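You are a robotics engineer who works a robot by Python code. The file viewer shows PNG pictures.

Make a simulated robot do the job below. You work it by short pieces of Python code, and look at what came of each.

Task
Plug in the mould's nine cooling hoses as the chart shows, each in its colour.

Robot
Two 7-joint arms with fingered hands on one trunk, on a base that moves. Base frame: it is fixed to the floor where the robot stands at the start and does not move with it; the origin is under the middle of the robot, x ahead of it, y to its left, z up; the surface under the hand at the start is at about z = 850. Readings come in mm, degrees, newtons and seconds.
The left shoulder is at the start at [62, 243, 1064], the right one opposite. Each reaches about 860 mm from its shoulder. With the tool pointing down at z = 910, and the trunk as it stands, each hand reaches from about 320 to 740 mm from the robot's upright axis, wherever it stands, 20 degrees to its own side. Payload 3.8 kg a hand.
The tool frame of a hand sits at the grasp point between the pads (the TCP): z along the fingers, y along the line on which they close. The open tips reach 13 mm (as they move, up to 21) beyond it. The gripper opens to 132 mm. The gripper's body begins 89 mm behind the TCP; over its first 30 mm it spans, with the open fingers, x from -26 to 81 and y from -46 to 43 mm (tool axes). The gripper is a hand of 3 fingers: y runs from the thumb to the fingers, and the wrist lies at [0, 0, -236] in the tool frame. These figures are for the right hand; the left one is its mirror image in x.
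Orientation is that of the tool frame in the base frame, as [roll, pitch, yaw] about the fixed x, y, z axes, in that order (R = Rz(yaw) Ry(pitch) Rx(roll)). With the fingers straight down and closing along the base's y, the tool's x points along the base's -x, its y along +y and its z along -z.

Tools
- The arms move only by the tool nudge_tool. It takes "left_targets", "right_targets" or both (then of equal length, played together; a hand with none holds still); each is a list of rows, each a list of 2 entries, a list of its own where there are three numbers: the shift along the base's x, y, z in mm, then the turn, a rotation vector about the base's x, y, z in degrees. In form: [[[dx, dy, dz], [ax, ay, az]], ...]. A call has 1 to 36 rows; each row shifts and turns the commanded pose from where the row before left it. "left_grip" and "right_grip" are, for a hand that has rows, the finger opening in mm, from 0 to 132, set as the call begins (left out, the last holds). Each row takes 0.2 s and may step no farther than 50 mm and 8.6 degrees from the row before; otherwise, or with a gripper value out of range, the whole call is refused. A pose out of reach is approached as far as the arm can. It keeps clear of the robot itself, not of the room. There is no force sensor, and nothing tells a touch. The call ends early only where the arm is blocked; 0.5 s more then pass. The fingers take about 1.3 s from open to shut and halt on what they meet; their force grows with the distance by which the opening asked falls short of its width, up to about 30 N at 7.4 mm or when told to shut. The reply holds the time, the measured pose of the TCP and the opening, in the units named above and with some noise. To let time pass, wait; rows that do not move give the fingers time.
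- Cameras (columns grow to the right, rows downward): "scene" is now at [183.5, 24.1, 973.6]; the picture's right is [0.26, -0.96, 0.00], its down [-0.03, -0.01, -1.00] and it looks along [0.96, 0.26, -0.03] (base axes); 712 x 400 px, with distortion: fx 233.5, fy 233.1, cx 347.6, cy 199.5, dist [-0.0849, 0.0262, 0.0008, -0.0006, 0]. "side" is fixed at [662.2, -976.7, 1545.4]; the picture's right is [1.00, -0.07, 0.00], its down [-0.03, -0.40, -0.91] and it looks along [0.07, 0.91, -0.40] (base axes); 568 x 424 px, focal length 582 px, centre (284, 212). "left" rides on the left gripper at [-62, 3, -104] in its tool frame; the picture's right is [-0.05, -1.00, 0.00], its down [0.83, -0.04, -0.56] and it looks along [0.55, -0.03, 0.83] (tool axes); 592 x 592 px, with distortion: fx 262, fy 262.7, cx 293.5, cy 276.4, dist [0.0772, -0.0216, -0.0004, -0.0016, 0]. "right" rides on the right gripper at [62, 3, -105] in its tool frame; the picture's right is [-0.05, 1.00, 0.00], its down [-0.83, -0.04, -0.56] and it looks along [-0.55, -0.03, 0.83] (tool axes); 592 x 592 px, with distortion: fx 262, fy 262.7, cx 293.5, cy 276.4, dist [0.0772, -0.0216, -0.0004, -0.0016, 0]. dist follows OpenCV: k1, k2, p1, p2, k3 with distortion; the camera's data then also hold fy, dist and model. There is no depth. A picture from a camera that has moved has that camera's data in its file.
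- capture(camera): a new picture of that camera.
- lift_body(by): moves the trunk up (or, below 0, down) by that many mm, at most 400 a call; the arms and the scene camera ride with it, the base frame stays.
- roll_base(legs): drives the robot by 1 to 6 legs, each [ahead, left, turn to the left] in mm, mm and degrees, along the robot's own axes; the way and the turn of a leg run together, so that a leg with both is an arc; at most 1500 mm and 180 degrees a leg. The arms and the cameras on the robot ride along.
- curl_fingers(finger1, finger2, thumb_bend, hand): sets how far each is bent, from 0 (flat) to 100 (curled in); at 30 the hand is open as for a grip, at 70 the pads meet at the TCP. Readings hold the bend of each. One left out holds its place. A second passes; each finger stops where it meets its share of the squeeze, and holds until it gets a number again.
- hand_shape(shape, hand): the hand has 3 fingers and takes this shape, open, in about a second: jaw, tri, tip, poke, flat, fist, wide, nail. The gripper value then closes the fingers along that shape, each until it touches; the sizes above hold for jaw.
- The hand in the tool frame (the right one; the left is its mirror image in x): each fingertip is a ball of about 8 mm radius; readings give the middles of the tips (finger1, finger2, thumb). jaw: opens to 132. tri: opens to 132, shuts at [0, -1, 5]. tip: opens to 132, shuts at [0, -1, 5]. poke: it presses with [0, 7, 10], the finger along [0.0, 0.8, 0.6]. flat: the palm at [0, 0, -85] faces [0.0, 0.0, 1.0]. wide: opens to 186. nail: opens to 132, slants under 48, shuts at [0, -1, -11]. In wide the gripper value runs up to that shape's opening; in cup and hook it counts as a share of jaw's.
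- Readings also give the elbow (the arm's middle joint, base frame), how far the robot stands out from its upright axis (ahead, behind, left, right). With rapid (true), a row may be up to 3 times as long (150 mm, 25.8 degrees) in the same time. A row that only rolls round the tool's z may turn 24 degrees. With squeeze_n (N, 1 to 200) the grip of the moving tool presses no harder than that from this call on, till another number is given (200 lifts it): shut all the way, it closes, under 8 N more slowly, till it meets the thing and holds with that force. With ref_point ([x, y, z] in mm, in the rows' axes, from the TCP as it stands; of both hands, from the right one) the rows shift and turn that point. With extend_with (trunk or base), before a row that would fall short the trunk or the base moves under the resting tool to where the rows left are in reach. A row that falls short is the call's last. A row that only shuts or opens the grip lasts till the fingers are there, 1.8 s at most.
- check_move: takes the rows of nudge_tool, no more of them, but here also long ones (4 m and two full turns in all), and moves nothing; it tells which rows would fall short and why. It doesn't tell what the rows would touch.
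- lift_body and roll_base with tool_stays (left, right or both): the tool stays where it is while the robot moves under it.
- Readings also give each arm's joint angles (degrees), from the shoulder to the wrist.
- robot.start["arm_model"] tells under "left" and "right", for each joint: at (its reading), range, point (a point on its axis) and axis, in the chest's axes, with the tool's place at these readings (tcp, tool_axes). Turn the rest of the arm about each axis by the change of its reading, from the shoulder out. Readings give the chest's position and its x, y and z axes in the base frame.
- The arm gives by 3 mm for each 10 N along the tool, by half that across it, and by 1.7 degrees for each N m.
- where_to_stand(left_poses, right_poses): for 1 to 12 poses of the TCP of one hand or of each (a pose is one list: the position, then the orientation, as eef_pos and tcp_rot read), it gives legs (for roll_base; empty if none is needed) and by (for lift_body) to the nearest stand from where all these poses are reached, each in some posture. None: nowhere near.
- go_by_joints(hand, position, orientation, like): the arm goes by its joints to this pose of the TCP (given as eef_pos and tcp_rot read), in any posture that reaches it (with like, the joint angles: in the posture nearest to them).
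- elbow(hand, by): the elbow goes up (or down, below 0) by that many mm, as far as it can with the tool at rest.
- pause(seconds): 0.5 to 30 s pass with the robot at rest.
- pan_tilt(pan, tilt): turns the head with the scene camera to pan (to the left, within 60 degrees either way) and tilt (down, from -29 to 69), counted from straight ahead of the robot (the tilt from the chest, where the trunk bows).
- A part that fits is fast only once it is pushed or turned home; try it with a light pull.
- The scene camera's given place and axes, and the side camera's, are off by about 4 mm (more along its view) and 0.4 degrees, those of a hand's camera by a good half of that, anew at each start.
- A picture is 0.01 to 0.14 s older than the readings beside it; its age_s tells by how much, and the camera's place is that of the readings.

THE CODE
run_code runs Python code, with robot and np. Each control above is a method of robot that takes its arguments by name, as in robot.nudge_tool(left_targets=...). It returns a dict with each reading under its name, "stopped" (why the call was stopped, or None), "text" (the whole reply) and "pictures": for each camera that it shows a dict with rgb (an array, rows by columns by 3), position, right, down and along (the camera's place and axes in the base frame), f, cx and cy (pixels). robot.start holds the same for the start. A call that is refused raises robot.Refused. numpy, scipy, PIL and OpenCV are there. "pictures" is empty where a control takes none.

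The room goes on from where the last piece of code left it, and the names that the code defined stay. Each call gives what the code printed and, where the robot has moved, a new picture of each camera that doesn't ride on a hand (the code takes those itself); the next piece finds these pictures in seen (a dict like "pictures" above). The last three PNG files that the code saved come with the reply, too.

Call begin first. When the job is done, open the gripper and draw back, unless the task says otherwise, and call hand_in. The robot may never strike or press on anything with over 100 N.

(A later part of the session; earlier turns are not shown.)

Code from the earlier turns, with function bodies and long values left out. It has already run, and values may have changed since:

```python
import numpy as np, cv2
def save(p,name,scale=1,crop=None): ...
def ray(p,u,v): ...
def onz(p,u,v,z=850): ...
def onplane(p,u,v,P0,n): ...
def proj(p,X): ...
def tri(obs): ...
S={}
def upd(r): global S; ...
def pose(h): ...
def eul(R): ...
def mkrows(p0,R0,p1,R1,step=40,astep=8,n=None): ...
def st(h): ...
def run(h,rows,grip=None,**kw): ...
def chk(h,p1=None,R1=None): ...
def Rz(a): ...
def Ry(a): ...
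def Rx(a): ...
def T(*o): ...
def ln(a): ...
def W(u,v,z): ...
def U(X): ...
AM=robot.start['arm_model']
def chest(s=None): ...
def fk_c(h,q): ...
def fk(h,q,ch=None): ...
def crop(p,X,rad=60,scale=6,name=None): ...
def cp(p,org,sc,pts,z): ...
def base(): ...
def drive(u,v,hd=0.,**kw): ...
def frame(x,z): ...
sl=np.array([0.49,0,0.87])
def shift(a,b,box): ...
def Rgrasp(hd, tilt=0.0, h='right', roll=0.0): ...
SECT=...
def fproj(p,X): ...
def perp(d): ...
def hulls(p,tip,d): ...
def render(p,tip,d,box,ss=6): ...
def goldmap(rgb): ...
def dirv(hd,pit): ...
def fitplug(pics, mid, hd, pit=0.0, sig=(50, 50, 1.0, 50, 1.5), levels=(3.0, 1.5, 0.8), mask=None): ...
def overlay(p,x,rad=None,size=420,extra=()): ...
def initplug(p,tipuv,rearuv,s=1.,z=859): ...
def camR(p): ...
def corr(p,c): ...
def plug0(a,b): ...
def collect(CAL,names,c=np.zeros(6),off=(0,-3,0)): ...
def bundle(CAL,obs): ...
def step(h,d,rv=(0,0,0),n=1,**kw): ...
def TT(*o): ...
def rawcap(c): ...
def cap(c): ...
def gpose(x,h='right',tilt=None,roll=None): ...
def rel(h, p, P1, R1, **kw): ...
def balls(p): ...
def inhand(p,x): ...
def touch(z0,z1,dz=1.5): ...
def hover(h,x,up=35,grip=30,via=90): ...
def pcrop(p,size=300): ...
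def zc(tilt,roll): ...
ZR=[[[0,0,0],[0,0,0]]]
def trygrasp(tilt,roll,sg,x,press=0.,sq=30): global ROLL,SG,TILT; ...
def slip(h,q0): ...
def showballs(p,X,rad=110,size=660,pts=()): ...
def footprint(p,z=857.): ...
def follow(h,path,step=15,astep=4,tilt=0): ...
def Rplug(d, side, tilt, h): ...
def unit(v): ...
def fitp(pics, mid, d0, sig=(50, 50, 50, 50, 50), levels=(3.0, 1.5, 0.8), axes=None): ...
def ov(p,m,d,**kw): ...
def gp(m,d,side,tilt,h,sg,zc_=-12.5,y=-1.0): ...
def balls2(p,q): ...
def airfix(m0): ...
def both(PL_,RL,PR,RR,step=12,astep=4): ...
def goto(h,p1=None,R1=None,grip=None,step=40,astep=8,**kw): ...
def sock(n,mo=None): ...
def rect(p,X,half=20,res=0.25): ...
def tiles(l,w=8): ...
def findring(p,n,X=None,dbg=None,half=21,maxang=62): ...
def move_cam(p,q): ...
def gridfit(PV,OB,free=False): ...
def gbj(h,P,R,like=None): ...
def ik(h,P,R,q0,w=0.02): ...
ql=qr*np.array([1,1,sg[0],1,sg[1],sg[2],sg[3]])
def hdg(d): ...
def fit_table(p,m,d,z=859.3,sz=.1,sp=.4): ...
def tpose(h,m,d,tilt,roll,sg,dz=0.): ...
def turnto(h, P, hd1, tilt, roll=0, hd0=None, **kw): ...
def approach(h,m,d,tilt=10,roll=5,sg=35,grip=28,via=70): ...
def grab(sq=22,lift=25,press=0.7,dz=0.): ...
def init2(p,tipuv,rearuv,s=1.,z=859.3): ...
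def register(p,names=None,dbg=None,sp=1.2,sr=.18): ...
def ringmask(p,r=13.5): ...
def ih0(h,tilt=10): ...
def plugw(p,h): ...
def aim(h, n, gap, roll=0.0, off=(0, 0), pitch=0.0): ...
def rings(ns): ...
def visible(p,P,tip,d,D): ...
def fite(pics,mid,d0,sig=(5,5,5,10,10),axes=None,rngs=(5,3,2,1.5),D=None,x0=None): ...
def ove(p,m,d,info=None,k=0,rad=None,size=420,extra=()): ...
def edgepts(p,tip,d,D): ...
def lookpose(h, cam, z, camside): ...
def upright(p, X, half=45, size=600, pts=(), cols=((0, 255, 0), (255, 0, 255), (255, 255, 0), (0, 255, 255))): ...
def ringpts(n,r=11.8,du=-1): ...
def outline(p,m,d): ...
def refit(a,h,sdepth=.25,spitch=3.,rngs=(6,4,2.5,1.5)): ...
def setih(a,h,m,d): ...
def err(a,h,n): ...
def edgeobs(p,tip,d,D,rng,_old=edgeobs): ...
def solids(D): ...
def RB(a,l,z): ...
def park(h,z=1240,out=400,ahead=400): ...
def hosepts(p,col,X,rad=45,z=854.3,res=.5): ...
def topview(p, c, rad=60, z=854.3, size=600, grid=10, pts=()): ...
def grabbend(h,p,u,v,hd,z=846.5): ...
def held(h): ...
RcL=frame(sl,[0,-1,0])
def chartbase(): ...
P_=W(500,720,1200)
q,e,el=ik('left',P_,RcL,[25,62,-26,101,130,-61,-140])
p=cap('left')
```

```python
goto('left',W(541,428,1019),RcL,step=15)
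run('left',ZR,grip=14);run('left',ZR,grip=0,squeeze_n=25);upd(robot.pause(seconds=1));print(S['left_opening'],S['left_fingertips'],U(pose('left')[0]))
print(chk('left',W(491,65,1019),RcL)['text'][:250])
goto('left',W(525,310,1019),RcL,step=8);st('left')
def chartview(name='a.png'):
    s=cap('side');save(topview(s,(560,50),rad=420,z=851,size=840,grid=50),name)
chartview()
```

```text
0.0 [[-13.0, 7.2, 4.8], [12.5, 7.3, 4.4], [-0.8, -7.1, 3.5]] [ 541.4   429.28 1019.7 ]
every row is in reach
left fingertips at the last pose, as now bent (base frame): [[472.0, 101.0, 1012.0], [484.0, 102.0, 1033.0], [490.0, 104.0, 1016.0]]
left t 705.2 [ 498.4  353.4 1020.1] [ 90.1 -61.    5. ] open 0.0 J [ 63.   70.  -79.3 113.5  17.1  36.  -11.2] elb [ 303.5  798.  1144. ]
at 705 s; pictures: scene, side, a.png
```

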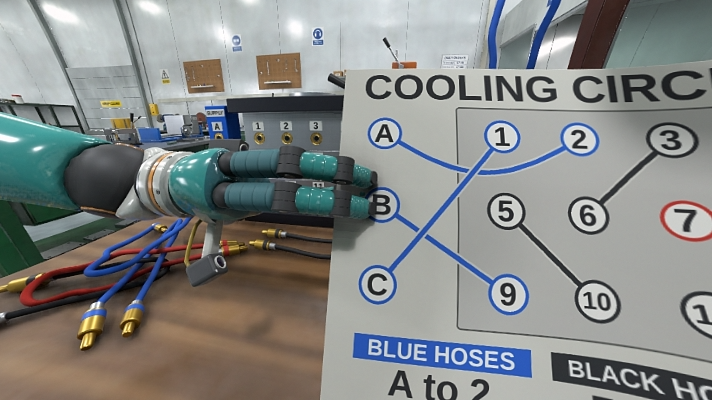

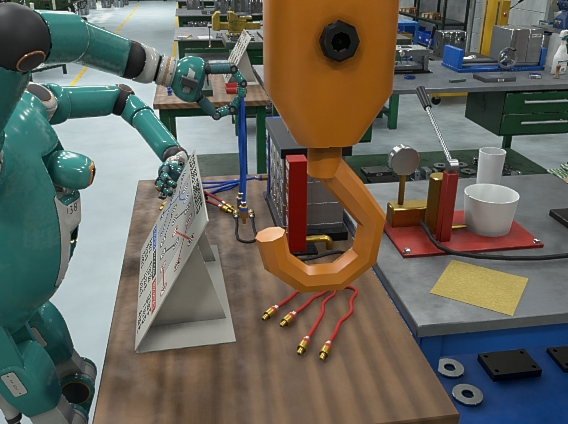

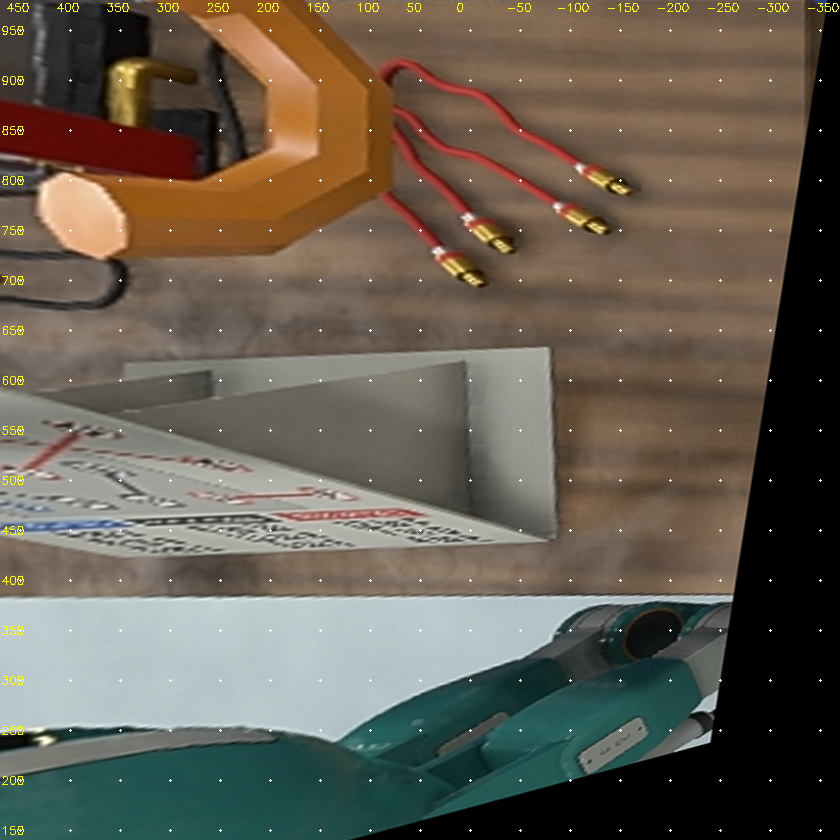

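```python
goto('left',W(556,290,1019),RcL,step=6);goto('left',W(543,180,1019),RcL,step=8);chartview('a.png');st('left')
```

```text
left t 710.7 [ 526.9  225.3 1019.7] [ 90.3 -61.1   4.7] open 0.0 J [ 67.7  49.2 -77.3 106.7  16.2  21.2  -9.2] elb [ 374.9  718.7 1095.2]
at 711 s; pictures: scene, side, a.png
```

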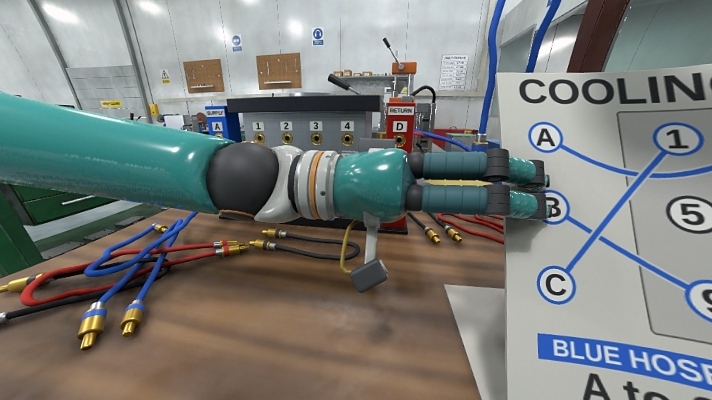

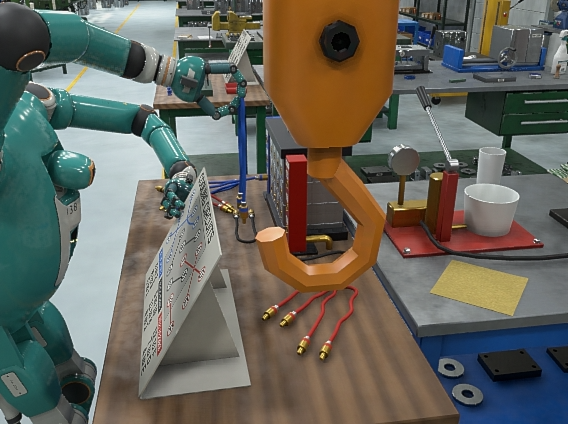

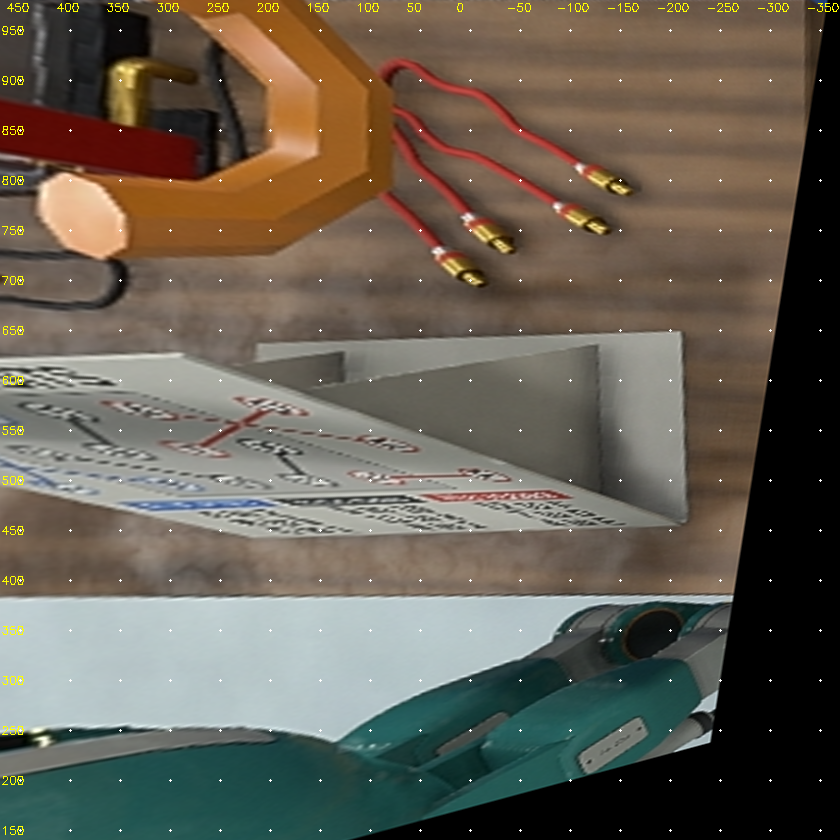

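```python
import inspect
print(SECT)
s=cap('side');save(s,'a.png',2)
c=cap('scene');save(c,'b.png',1.5)
chartview('c.png')
```

```text
[(0, 1.2, 3.4, 4.5, 1), (1.2, 15, 4.5, 4.5, 1), (15, 33, 9, 9, 1), (33, 41, 9.3, 9.3, 2), (41, 44, 9, 8.6, 1), (44, 53, 6, 6, 3), (53, 60, 4.4, 4.4, 4)]
at 711 s; pictures: a.png, b.png, c.png
```

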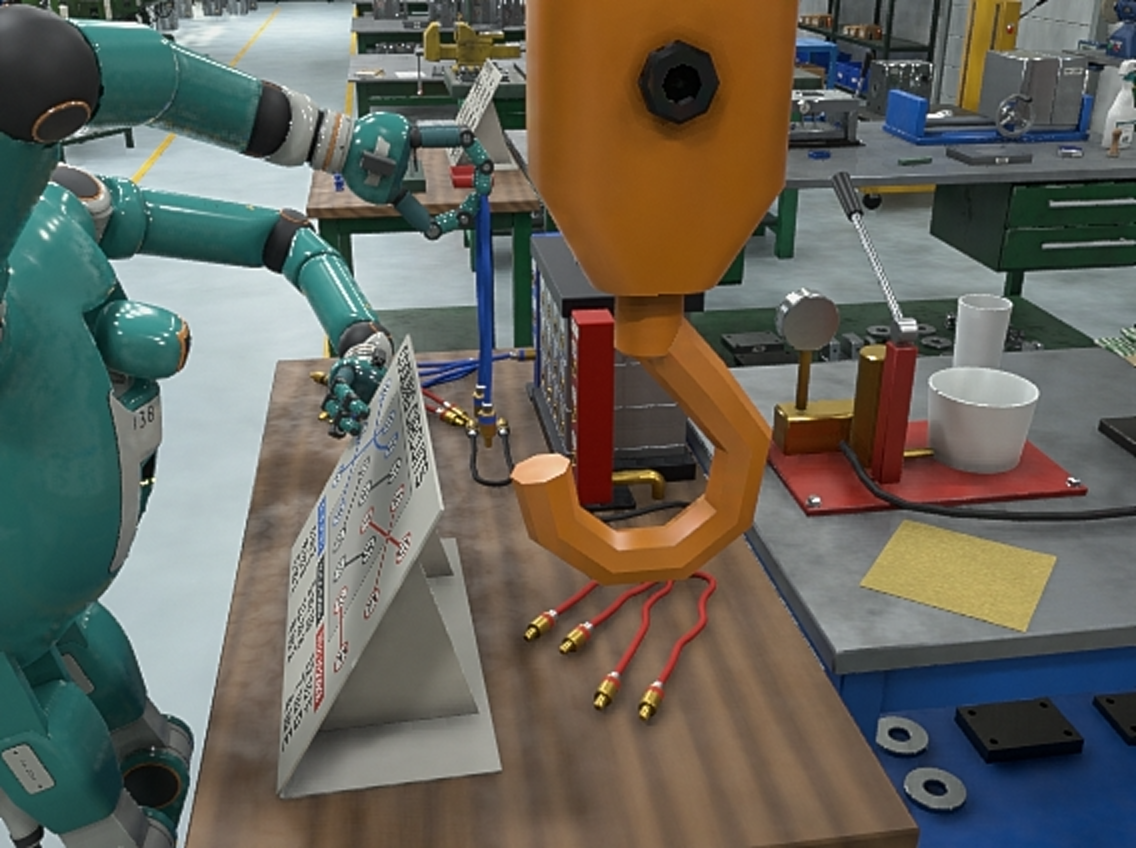

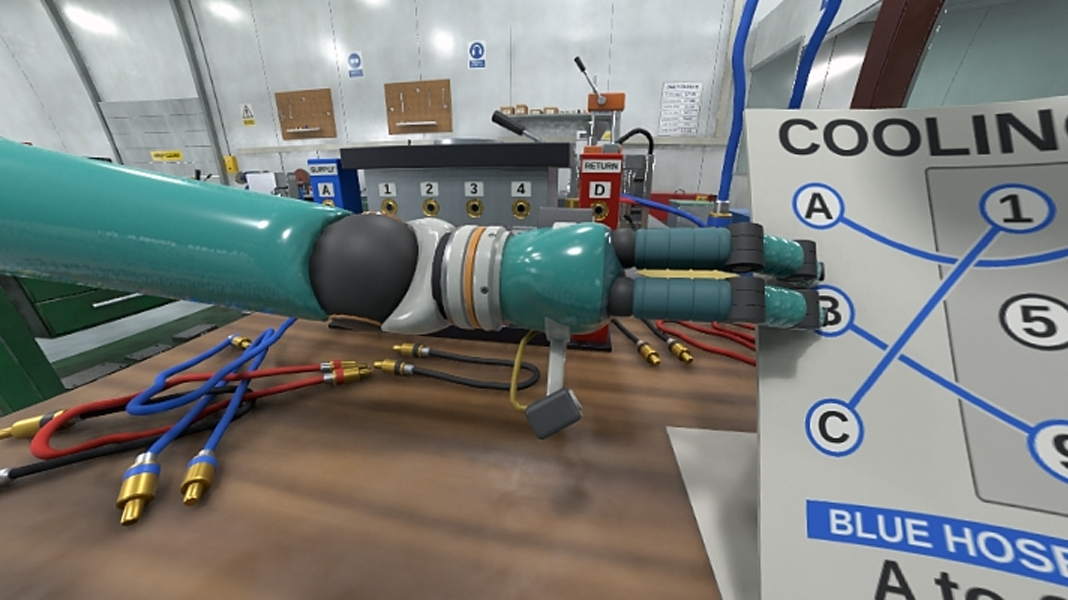

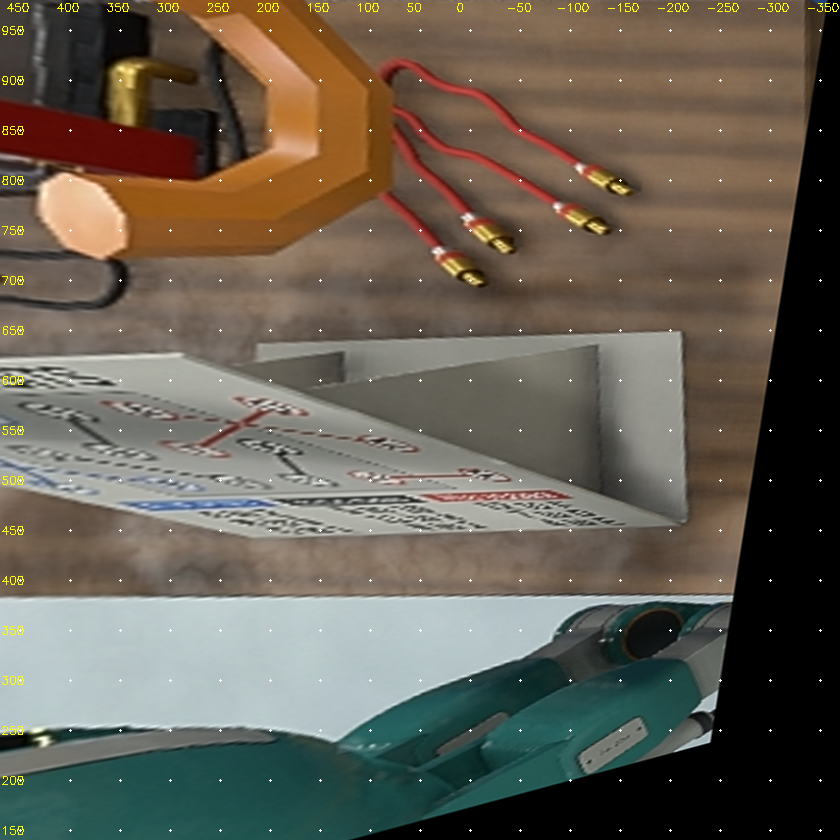

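```python
p,R=pose('left');print(U(p),S['left_opening'],S['chest_position'] if 'chest_position' in S else [k for k in S.keys()])
print(chk('left',W(543,80,1019),RcL)['text'])
goto('left',W(543,130,1019),RcL,step=10)
st('left');chartview('a.png')
```

```text
[ 543.59  181.37 1019.7 ] 0.0 ['stopped', 'text', 'time_s', 'left_eef_pos', 'left_tcp_rot', 'left_opening', 'left_shape', 'left_bend', 'left_fingertips', 'left_joint angles', 'left_elbow', 'right_eef_pos', 'right_tcp_rot', 'right_opening', 'right_shape', 'right_bend', 'right_fingertips', 'right_joint angles', 'right_elbow', "left joints allow a turn about the tool's z of", 'trunk travel left (down, up)', 'robot x, y, heading', 'stands out', 'chest position', 'chest axes', 'head pan, tilt', 'pictures']
every row is in reach
left fingertips at the last pose, as now bent (base frame): [[523.0, 118.0, 1009.0], [535.0, 118.0, 1030.0], [541.0, 121.0, 1013.0]]
left t 712.2 [ 530.2  174.2 1019.4] [ 89.6 -60.7   5.1] open 0.0 J [ 68.7  40.8 -76.6 103.   16.   16.6  -9.2] elb [ 396.4  678.  1082.5]
at 712 s; pictures: scene, side, a.png
```

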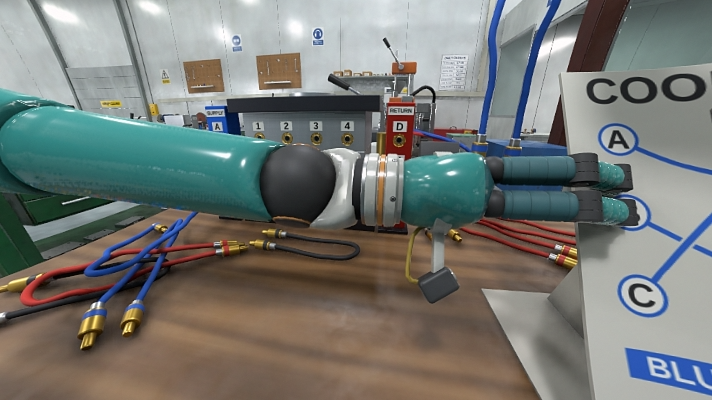

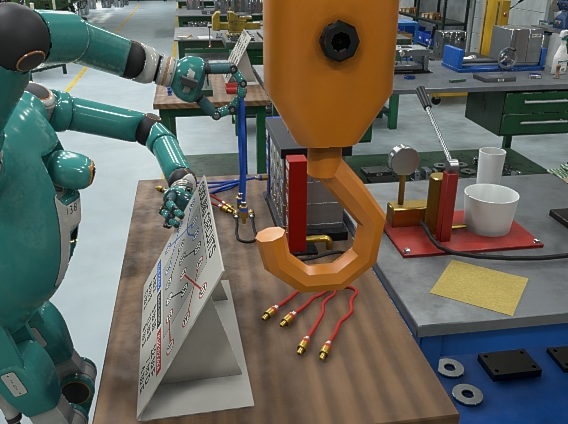

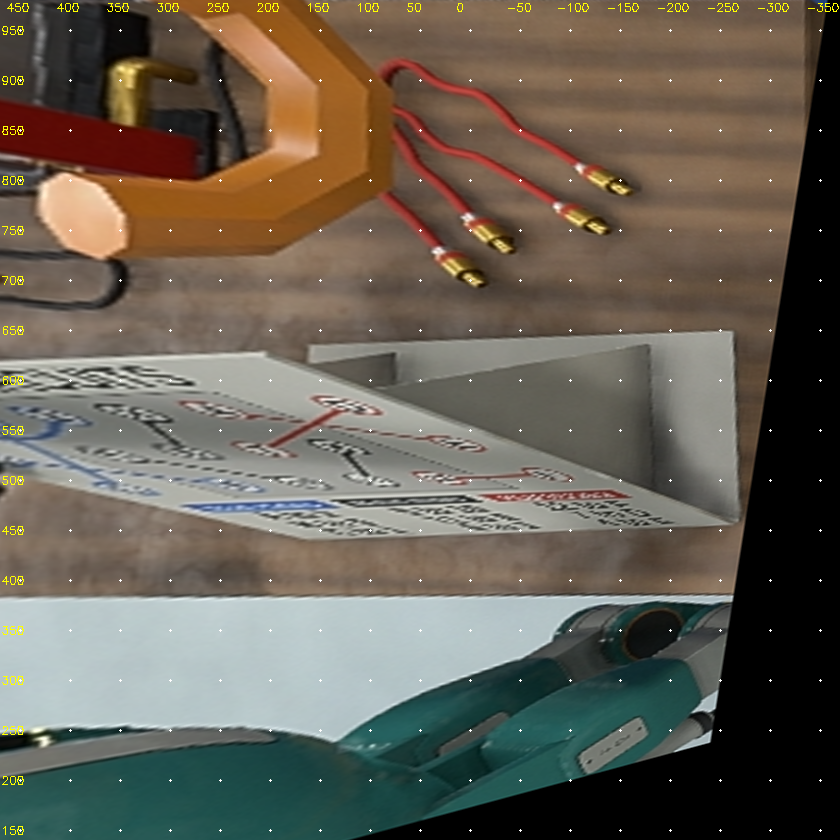

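```python
goto('left',W(541,84,1019),RcL,step=10)
chartview('a.png')
goto('left',W(503,84,1019),Rz(-4)@RcL if False else RcL,step=8)
st('left');chartview('b.png')
```

```text
left t 715.0 [ 498.4  123.7 1019. ] [ 89.8 -60.8   4.9] open 0.0 J [ 66.6  33.5 -74.7 105.7  14.5   6.9 -11.3] elb [ 402.4  644.2 1051.3]
at 715 s; pictures: scene, side, a.png, b.png
```

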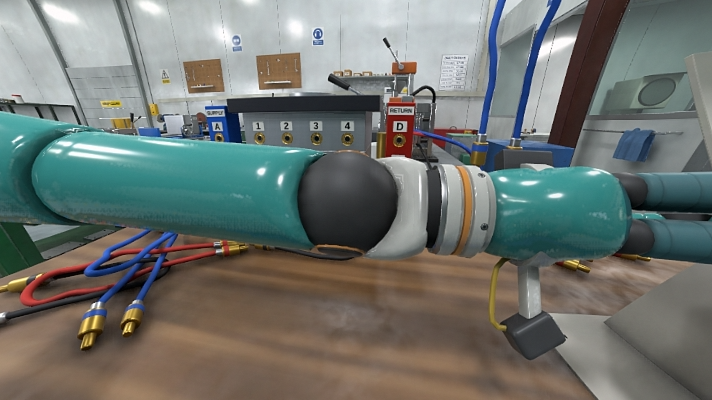

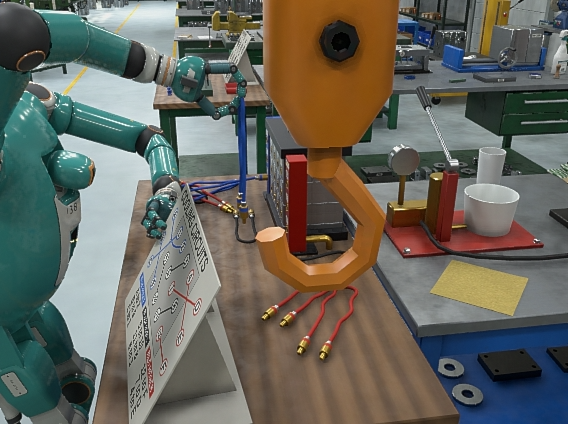

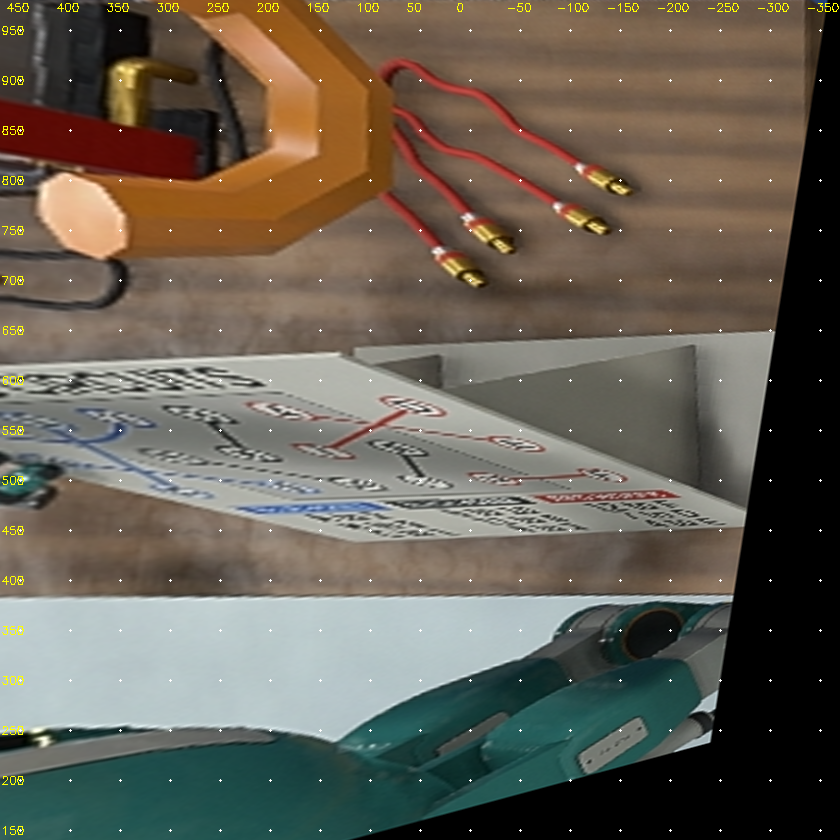

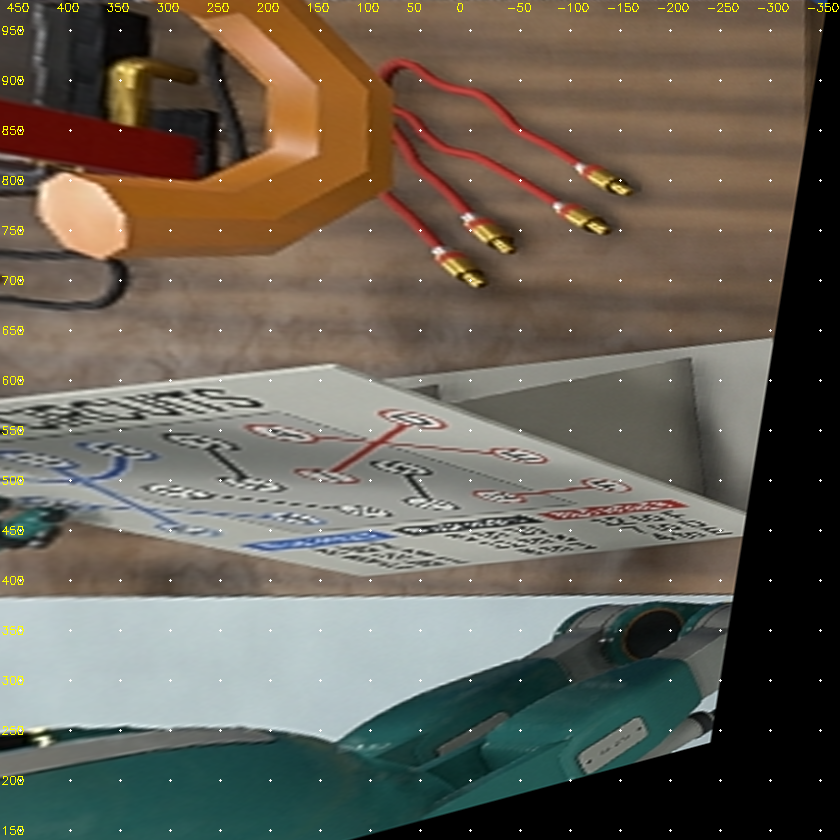

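```python
run('left',ZR,grip=45);print(S['left_opening'])
goto('left',W(500,150,1022),RcL,step=12)
goto('left',W(500,230,1060),RcL,step=25)
chartview('a.png');st('left')
print(chk('left',RB(400,400,1240),Rgrasp(base()[1],30,'left'))['text'])
```

```text
43.5
left t 719.2 [ 478.8  269.7 1061.1] [ 89.9 -60.7   4.9] open 43.9 J [ 66.1  61.8 -75.2 121.7  19.9  18.8 -10.2] elb [ 334.6  771.1 1131.9]
every row is in reach
left fingertips at the last pose, as now bent (base frame): [[482.0, 691.0, 1229.0], [503.0, 693.0, 1240.0], [486.0, 753.0, 1235.0]]
at 719 s; pictures: scene, side, a.png
```

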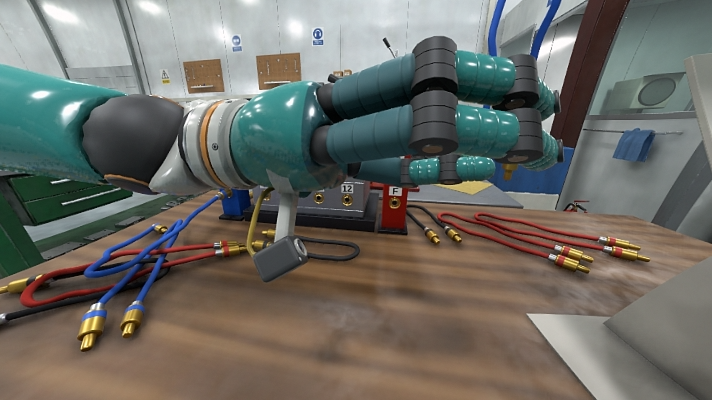

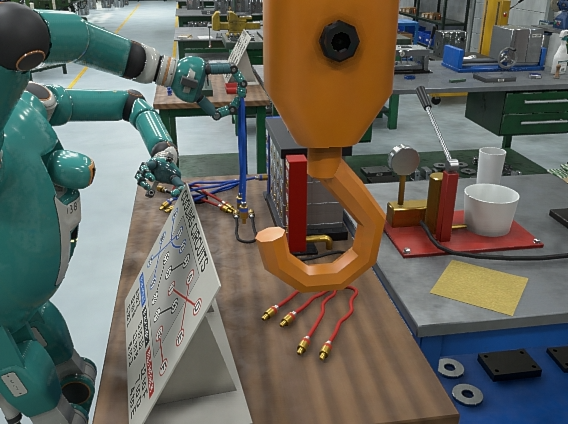

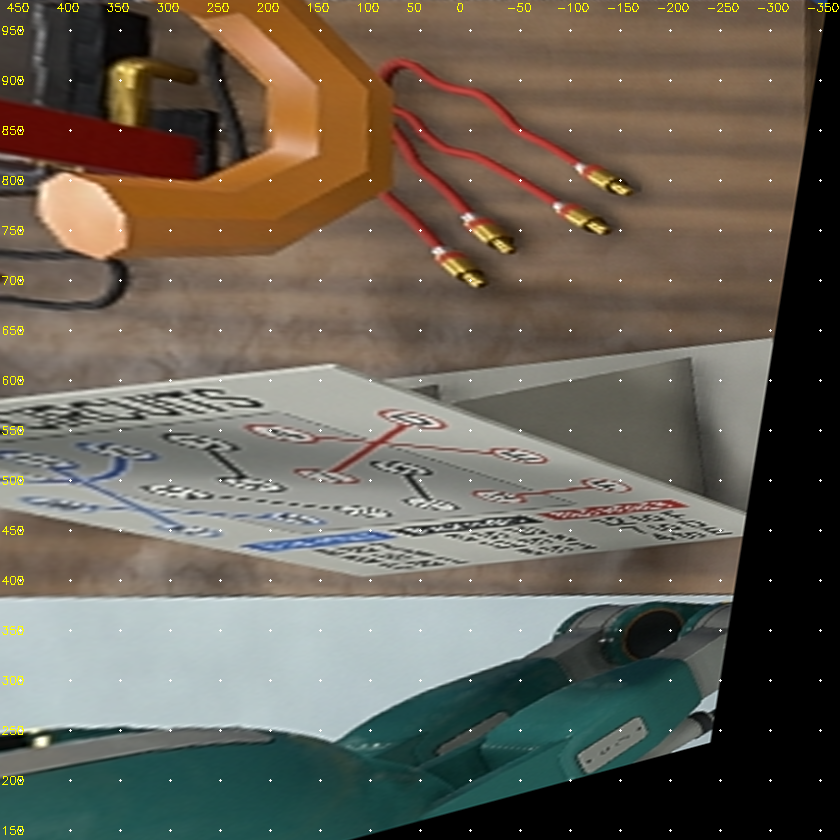

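```python
goto('left',W(480,330,1150),RcL,step=30)
goto('left',W(600,520,1180),Rgrasp(0,10,'left'),step=35)
upd(robot.hand_shape(shape='nail',hand='left'));run('left',ZR,grip=60)
st('left');p=cap('left');save(p,'a.png',1.5)
save(topview(p,(620,500),rad=350,z=855,size=1000,grid=50),'b.png')
```

```text
left t 726.6 [ 556.5  565.7 1179.3] [179.9  -9.7   4.5] open 60.7 J [ 135.2   75.5 -106.2  101.2  -62.4   83.4  136.3] elb [ 276.5  742.1 1393.9]
at 727 s; pictures: scene, side, a.png, b.png
```

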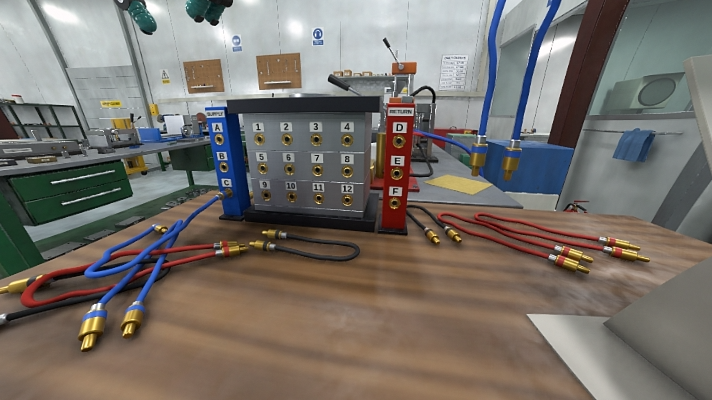

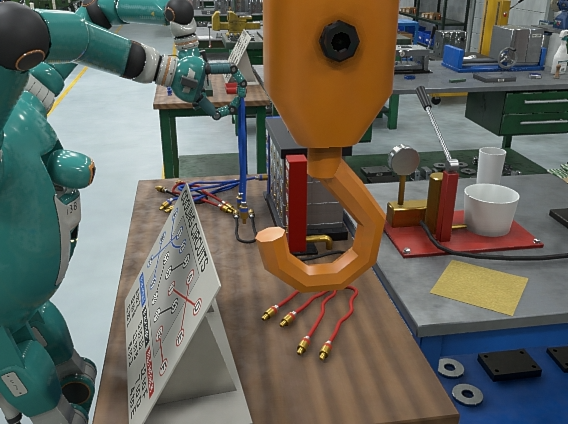

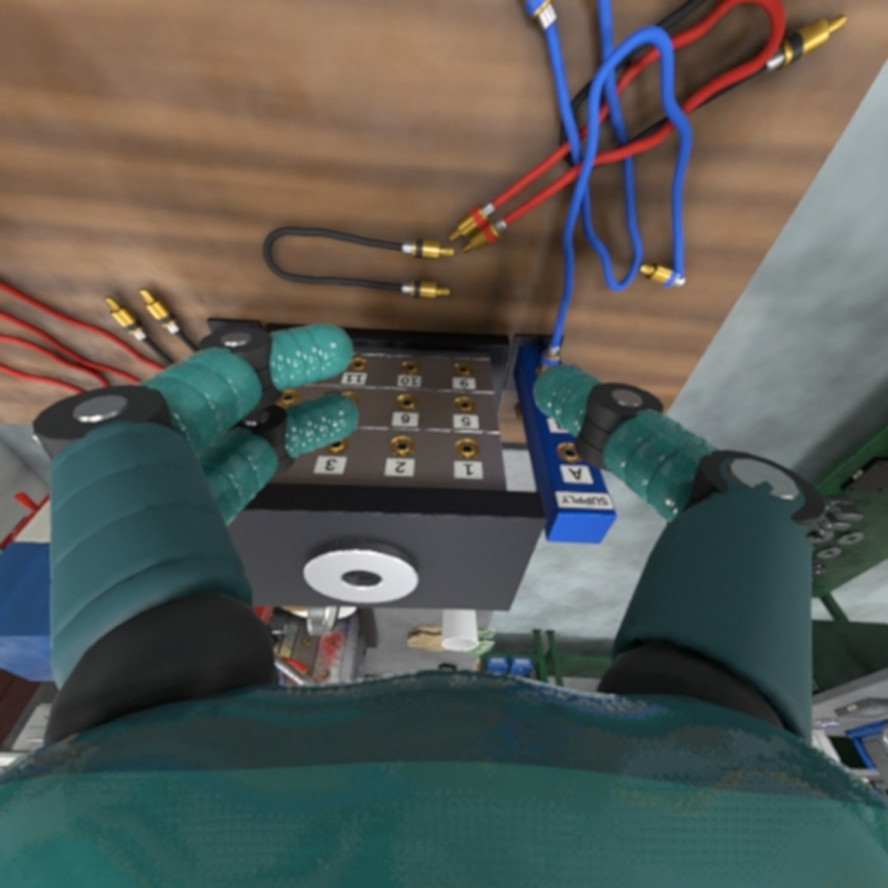

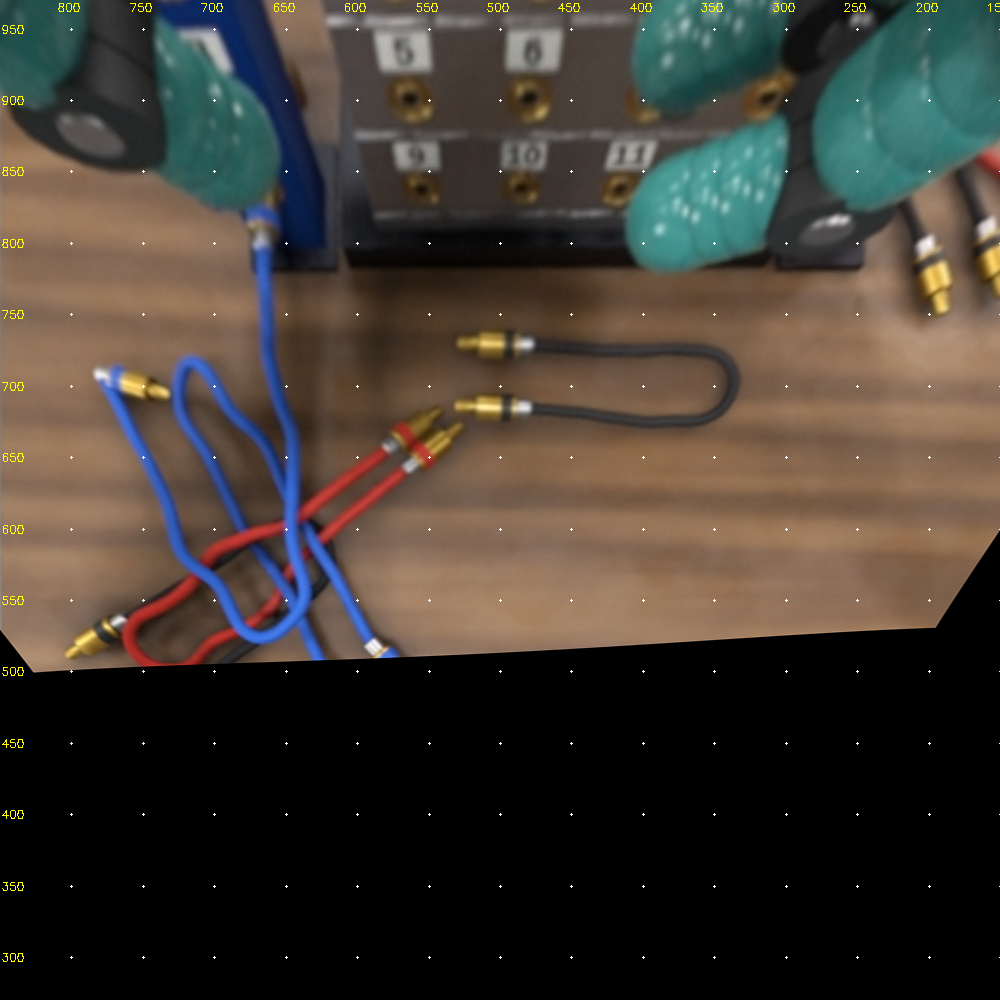

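```python
Pp=RB(380,430,1240);Rp=Rgrasp(0,30,'left')
q,e,el=ik('left',Pp,Rp,ql);print(q,e,el,AM['left']['range'])
gbj('left',Pp,Rp,like=q)
print(held('right'))
drive(110,480,0)
st('right');print(U(pose('right')[0]),held('right'))
print(chk('right',W(520,470,1200),Rgrasp(-25,0,'right',70))['text'])
```

```text
[128.1  115.29 -85.28 114.02 104.85 -90.04 -62.96] 0.01578361827711685 [ 100.61  829.6  1298.88] [[-66.0, 170.0], [-23.0, 147.0], [-147.0, 147.0], [2.0, 144.0], [-164.0, 164.0], [-115.0, 115.0], [-172.0, 172.0]]
left t 732.9 [ 462.8  749.7 1239.2] [179.7 -29.8   4.8] open 58.4 J [140.  115.  -97.5 113.9 103.6 -90.8 -62.5] elb [ 104.1  829.7 1296.1]
17.1
base (array([117.59, 479.58]), 0.39999999999999947) [545.0, 280.0, 617.0, 472.0]
right t 736.0 [ 619.   403.8 1281.8] [110.1  -0.1  97.2] open 0.0 J [ 145.1   66.9 -112.6  123.7   53.6  -61.4  100.4] elb [ 288.8  107.1 1436.5]
[ 650.01  351.72 1281.8 ] 17.1
every row is in reach
right fingertips at the last pose, as now bent (base frame): [[463.0, 507.0, 1216.0], [485.0, 499.0, 1216.0], [472.0, 497.0, 1200.0]]
at 736 s; pictures: scene, side
```

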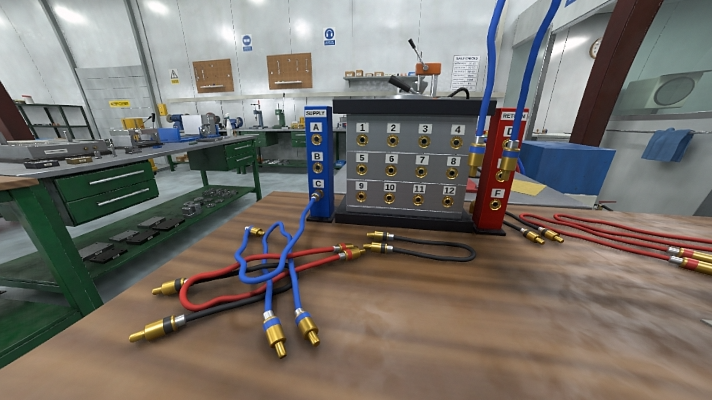

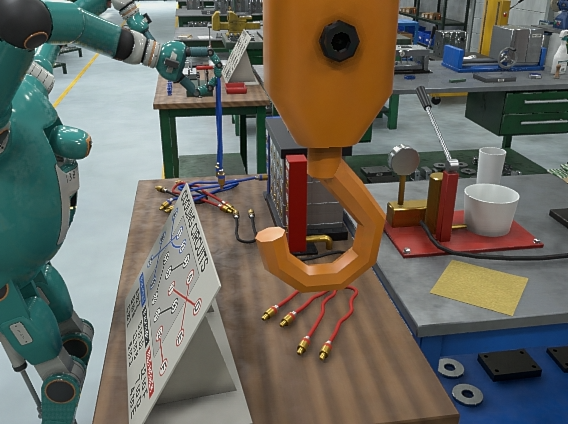

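```python
goto('right',W(540,470,1215),Rgrasp(-25,0,'right',70),step=20,astep=4);upd(robot.pause(seconds=1));st('right');print(held('right'))
def chkpath(h,path):
    p0,R0=pose(h);rows=[]
    for P,R in path: rows+=mkrows(p0,R0,P,R,150,25);p0,R0=P,R
    return robot.check_move(**{h+'_targets':rows})['text']
dirn=np.array([-0.42,-0.91])
arc=[(W(*(np.array([540,470])+dirn*290*np.sin(np.radians(t))),858+290*np.cos(np.radians(t))),Rgrasp(-25,0,'right',70-t*0.2)) for t in (0,15,30,45,60,75)]
print(chkpath('right',arc))
c=cap('scene');save(c,'a.png',1.6);s=cap('side');save(s,'b.png',3,(80,60,380,300))
```

```text
!! SHORT right 7.6 0.2 [136.2, 77.7, -117.3, 128.7, 40.2, 2.0, 76.3]
right t 744.3 [ 495.5  512.8 1220.9] [109.8   0.1 159.7] open 0.0 J [ 136.2   77.8 -117.3  128.7   40.2    2.    76.3] elb [ 286.4   50.8 1393.1]
17.1
every row is in reach
right fingertips at the last pose, as now bent (base frame): [[390.0, 247.0, 944.0], [413.0, 239.0, 944.0], [398.0, 233.0, 931.0]]
at 745 s; pictures: scene, side, a.png, b.png
```

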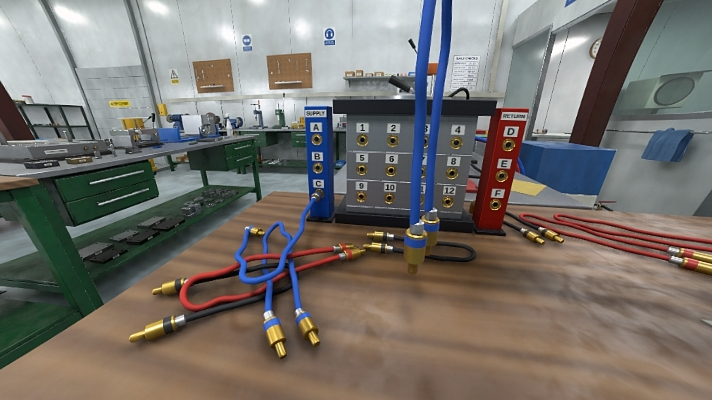

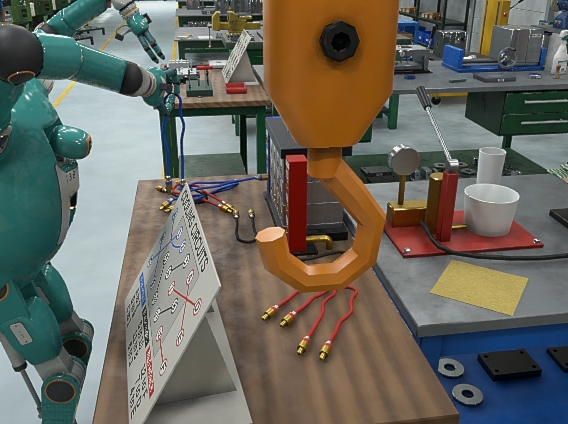

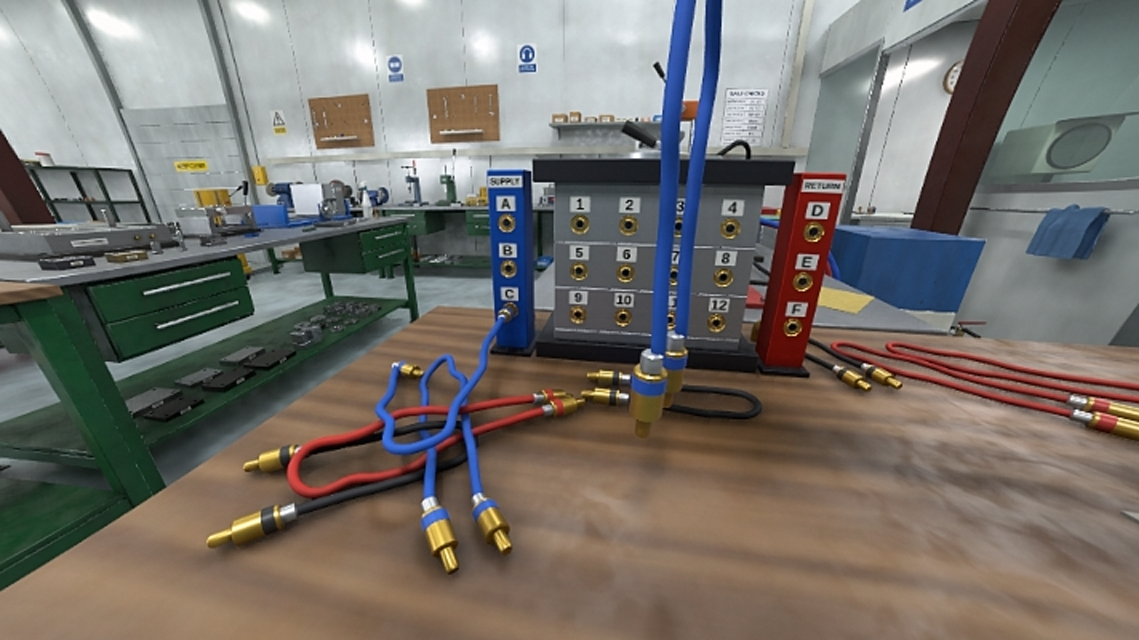

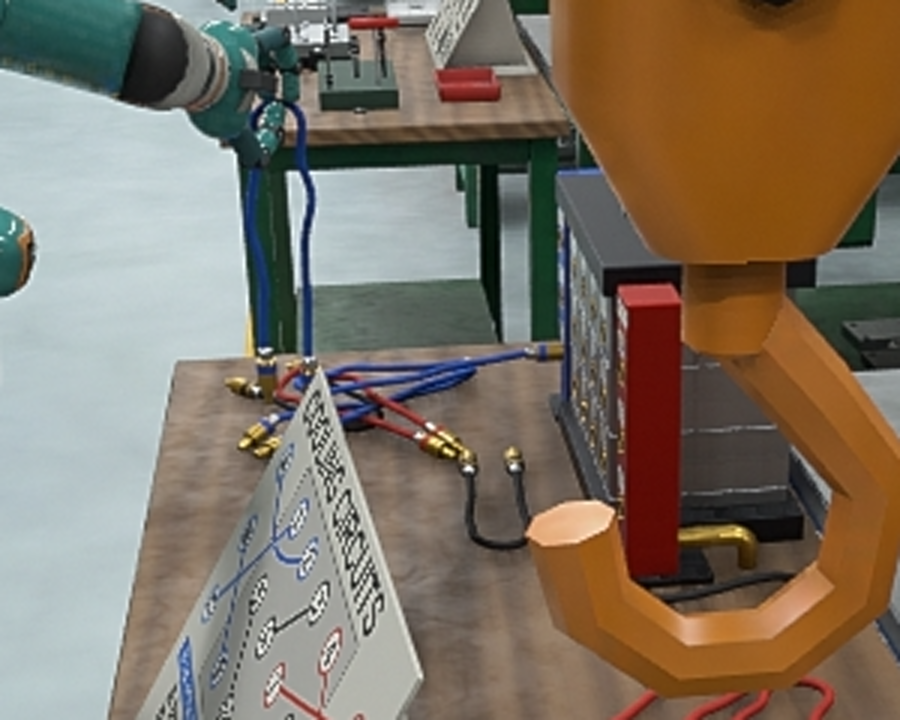

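```python
c0=np.array([545,480.])
def arcp(t,r=300): return W(*(c0+dirn*r*np.sin(np.radians(t))),856+r*np.cos(np.radians(t))),Rgrasp(-25,0,'right',70-t*0.2)
goto('right',W(*c0,1172),None,step=12)
for t,r in ((8,303),(18,298),(30,294)): goto('right',*arcp(t,r),step=12)
print(held('right'));c=cap('scene');save(c,'a.png',1.6);s=cap('side');save(s,'b.png',3,(80,60,380,300))
```

```text
17.1
at 754 s; pictures: scene, side, a.png, b.png
```

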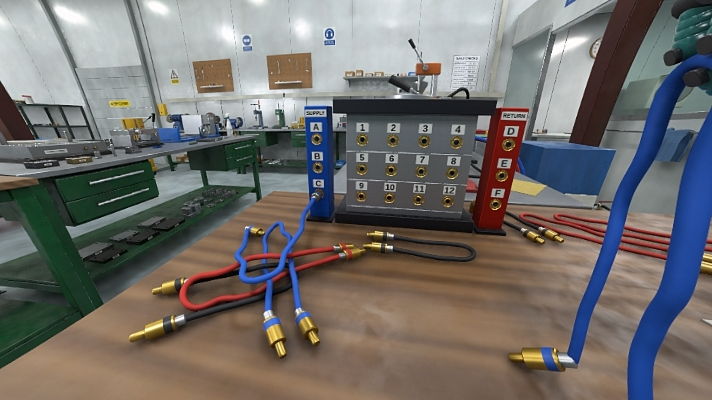

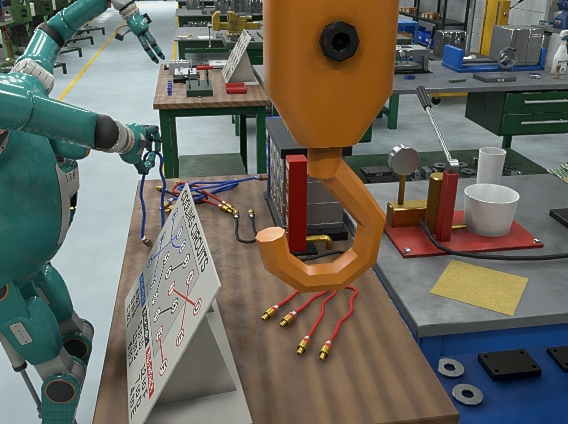

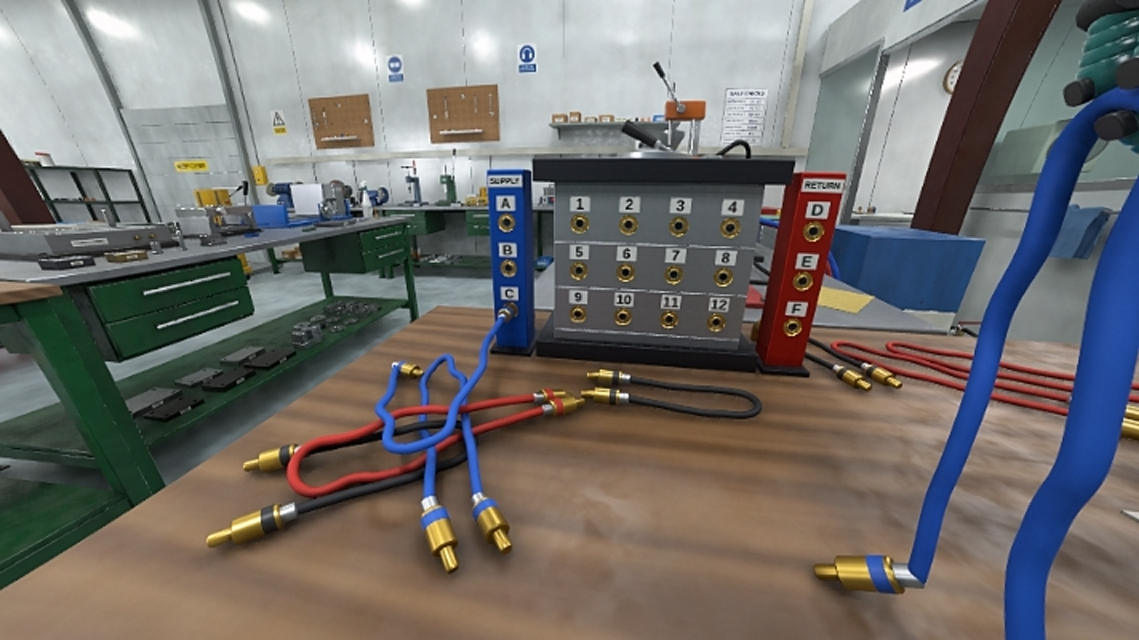

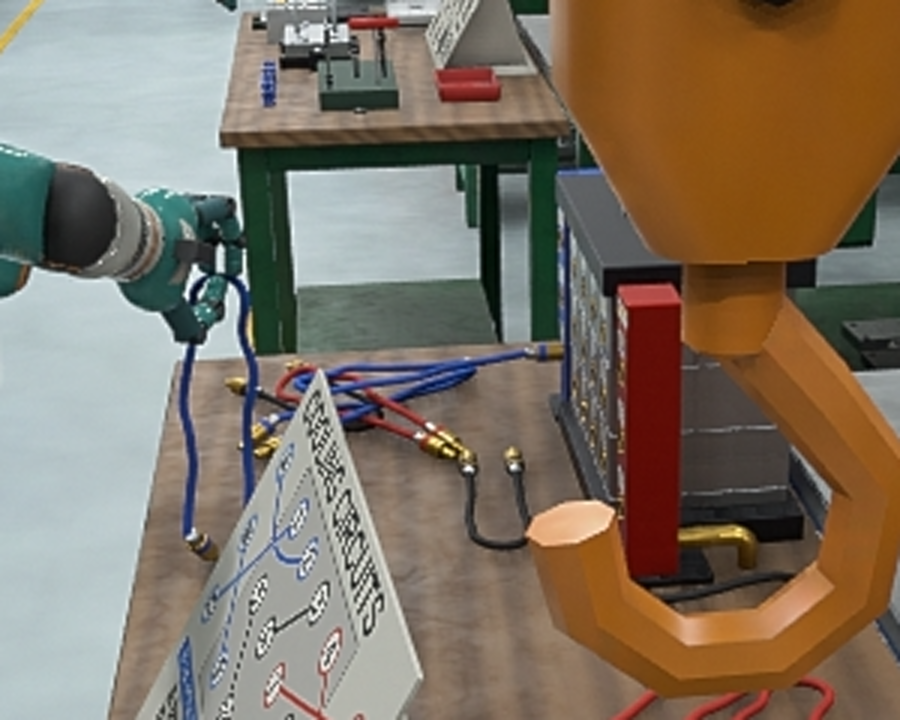

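```python
goto('right',W(500,330,1190),Rgrasp(-20,0,'right',70),step=15,astep=4)
goto('right',W(500,235,1190),Rgrasp(8,0,'right',65),step=15,astep=4);upd(robot.pause(seconds=1.5));st('right')
path=[(W(500-0.05*300*np.sin(np.radians(t)),235+285*np.sin(np.radians(t)),856+290*np.cos(np.radians(t))),Rgrasp(8,0,'right',max(0,62-t*0.8))) for t in (10,25,40,55,70,84)]
print(chkpath('right',path));print(held('right'))
c=cap('scene');save(c,'a.png',1.6);s=cap('side');save(s,'b.png',3,(80,60,380,300))
```

```text
right t 760.1 [ 478.5  275.1 1189.4] [ 114.8   -0.2 -167.3] open 0.0 J [ 126.    94.  -123.3   95.6   -1.1   78.    84.1] elb [ 244.1  -13.1 1330.9]
every row is in reach
right fingertips at the last pose, as now bent (base frame): [[429.0, 558.0, 897.0], [453.0, 563.0, 897.0], [445.0, 544.0, 898.0]]
17.1
at 761 s; pictures: scene, side, a.png, b.png
```

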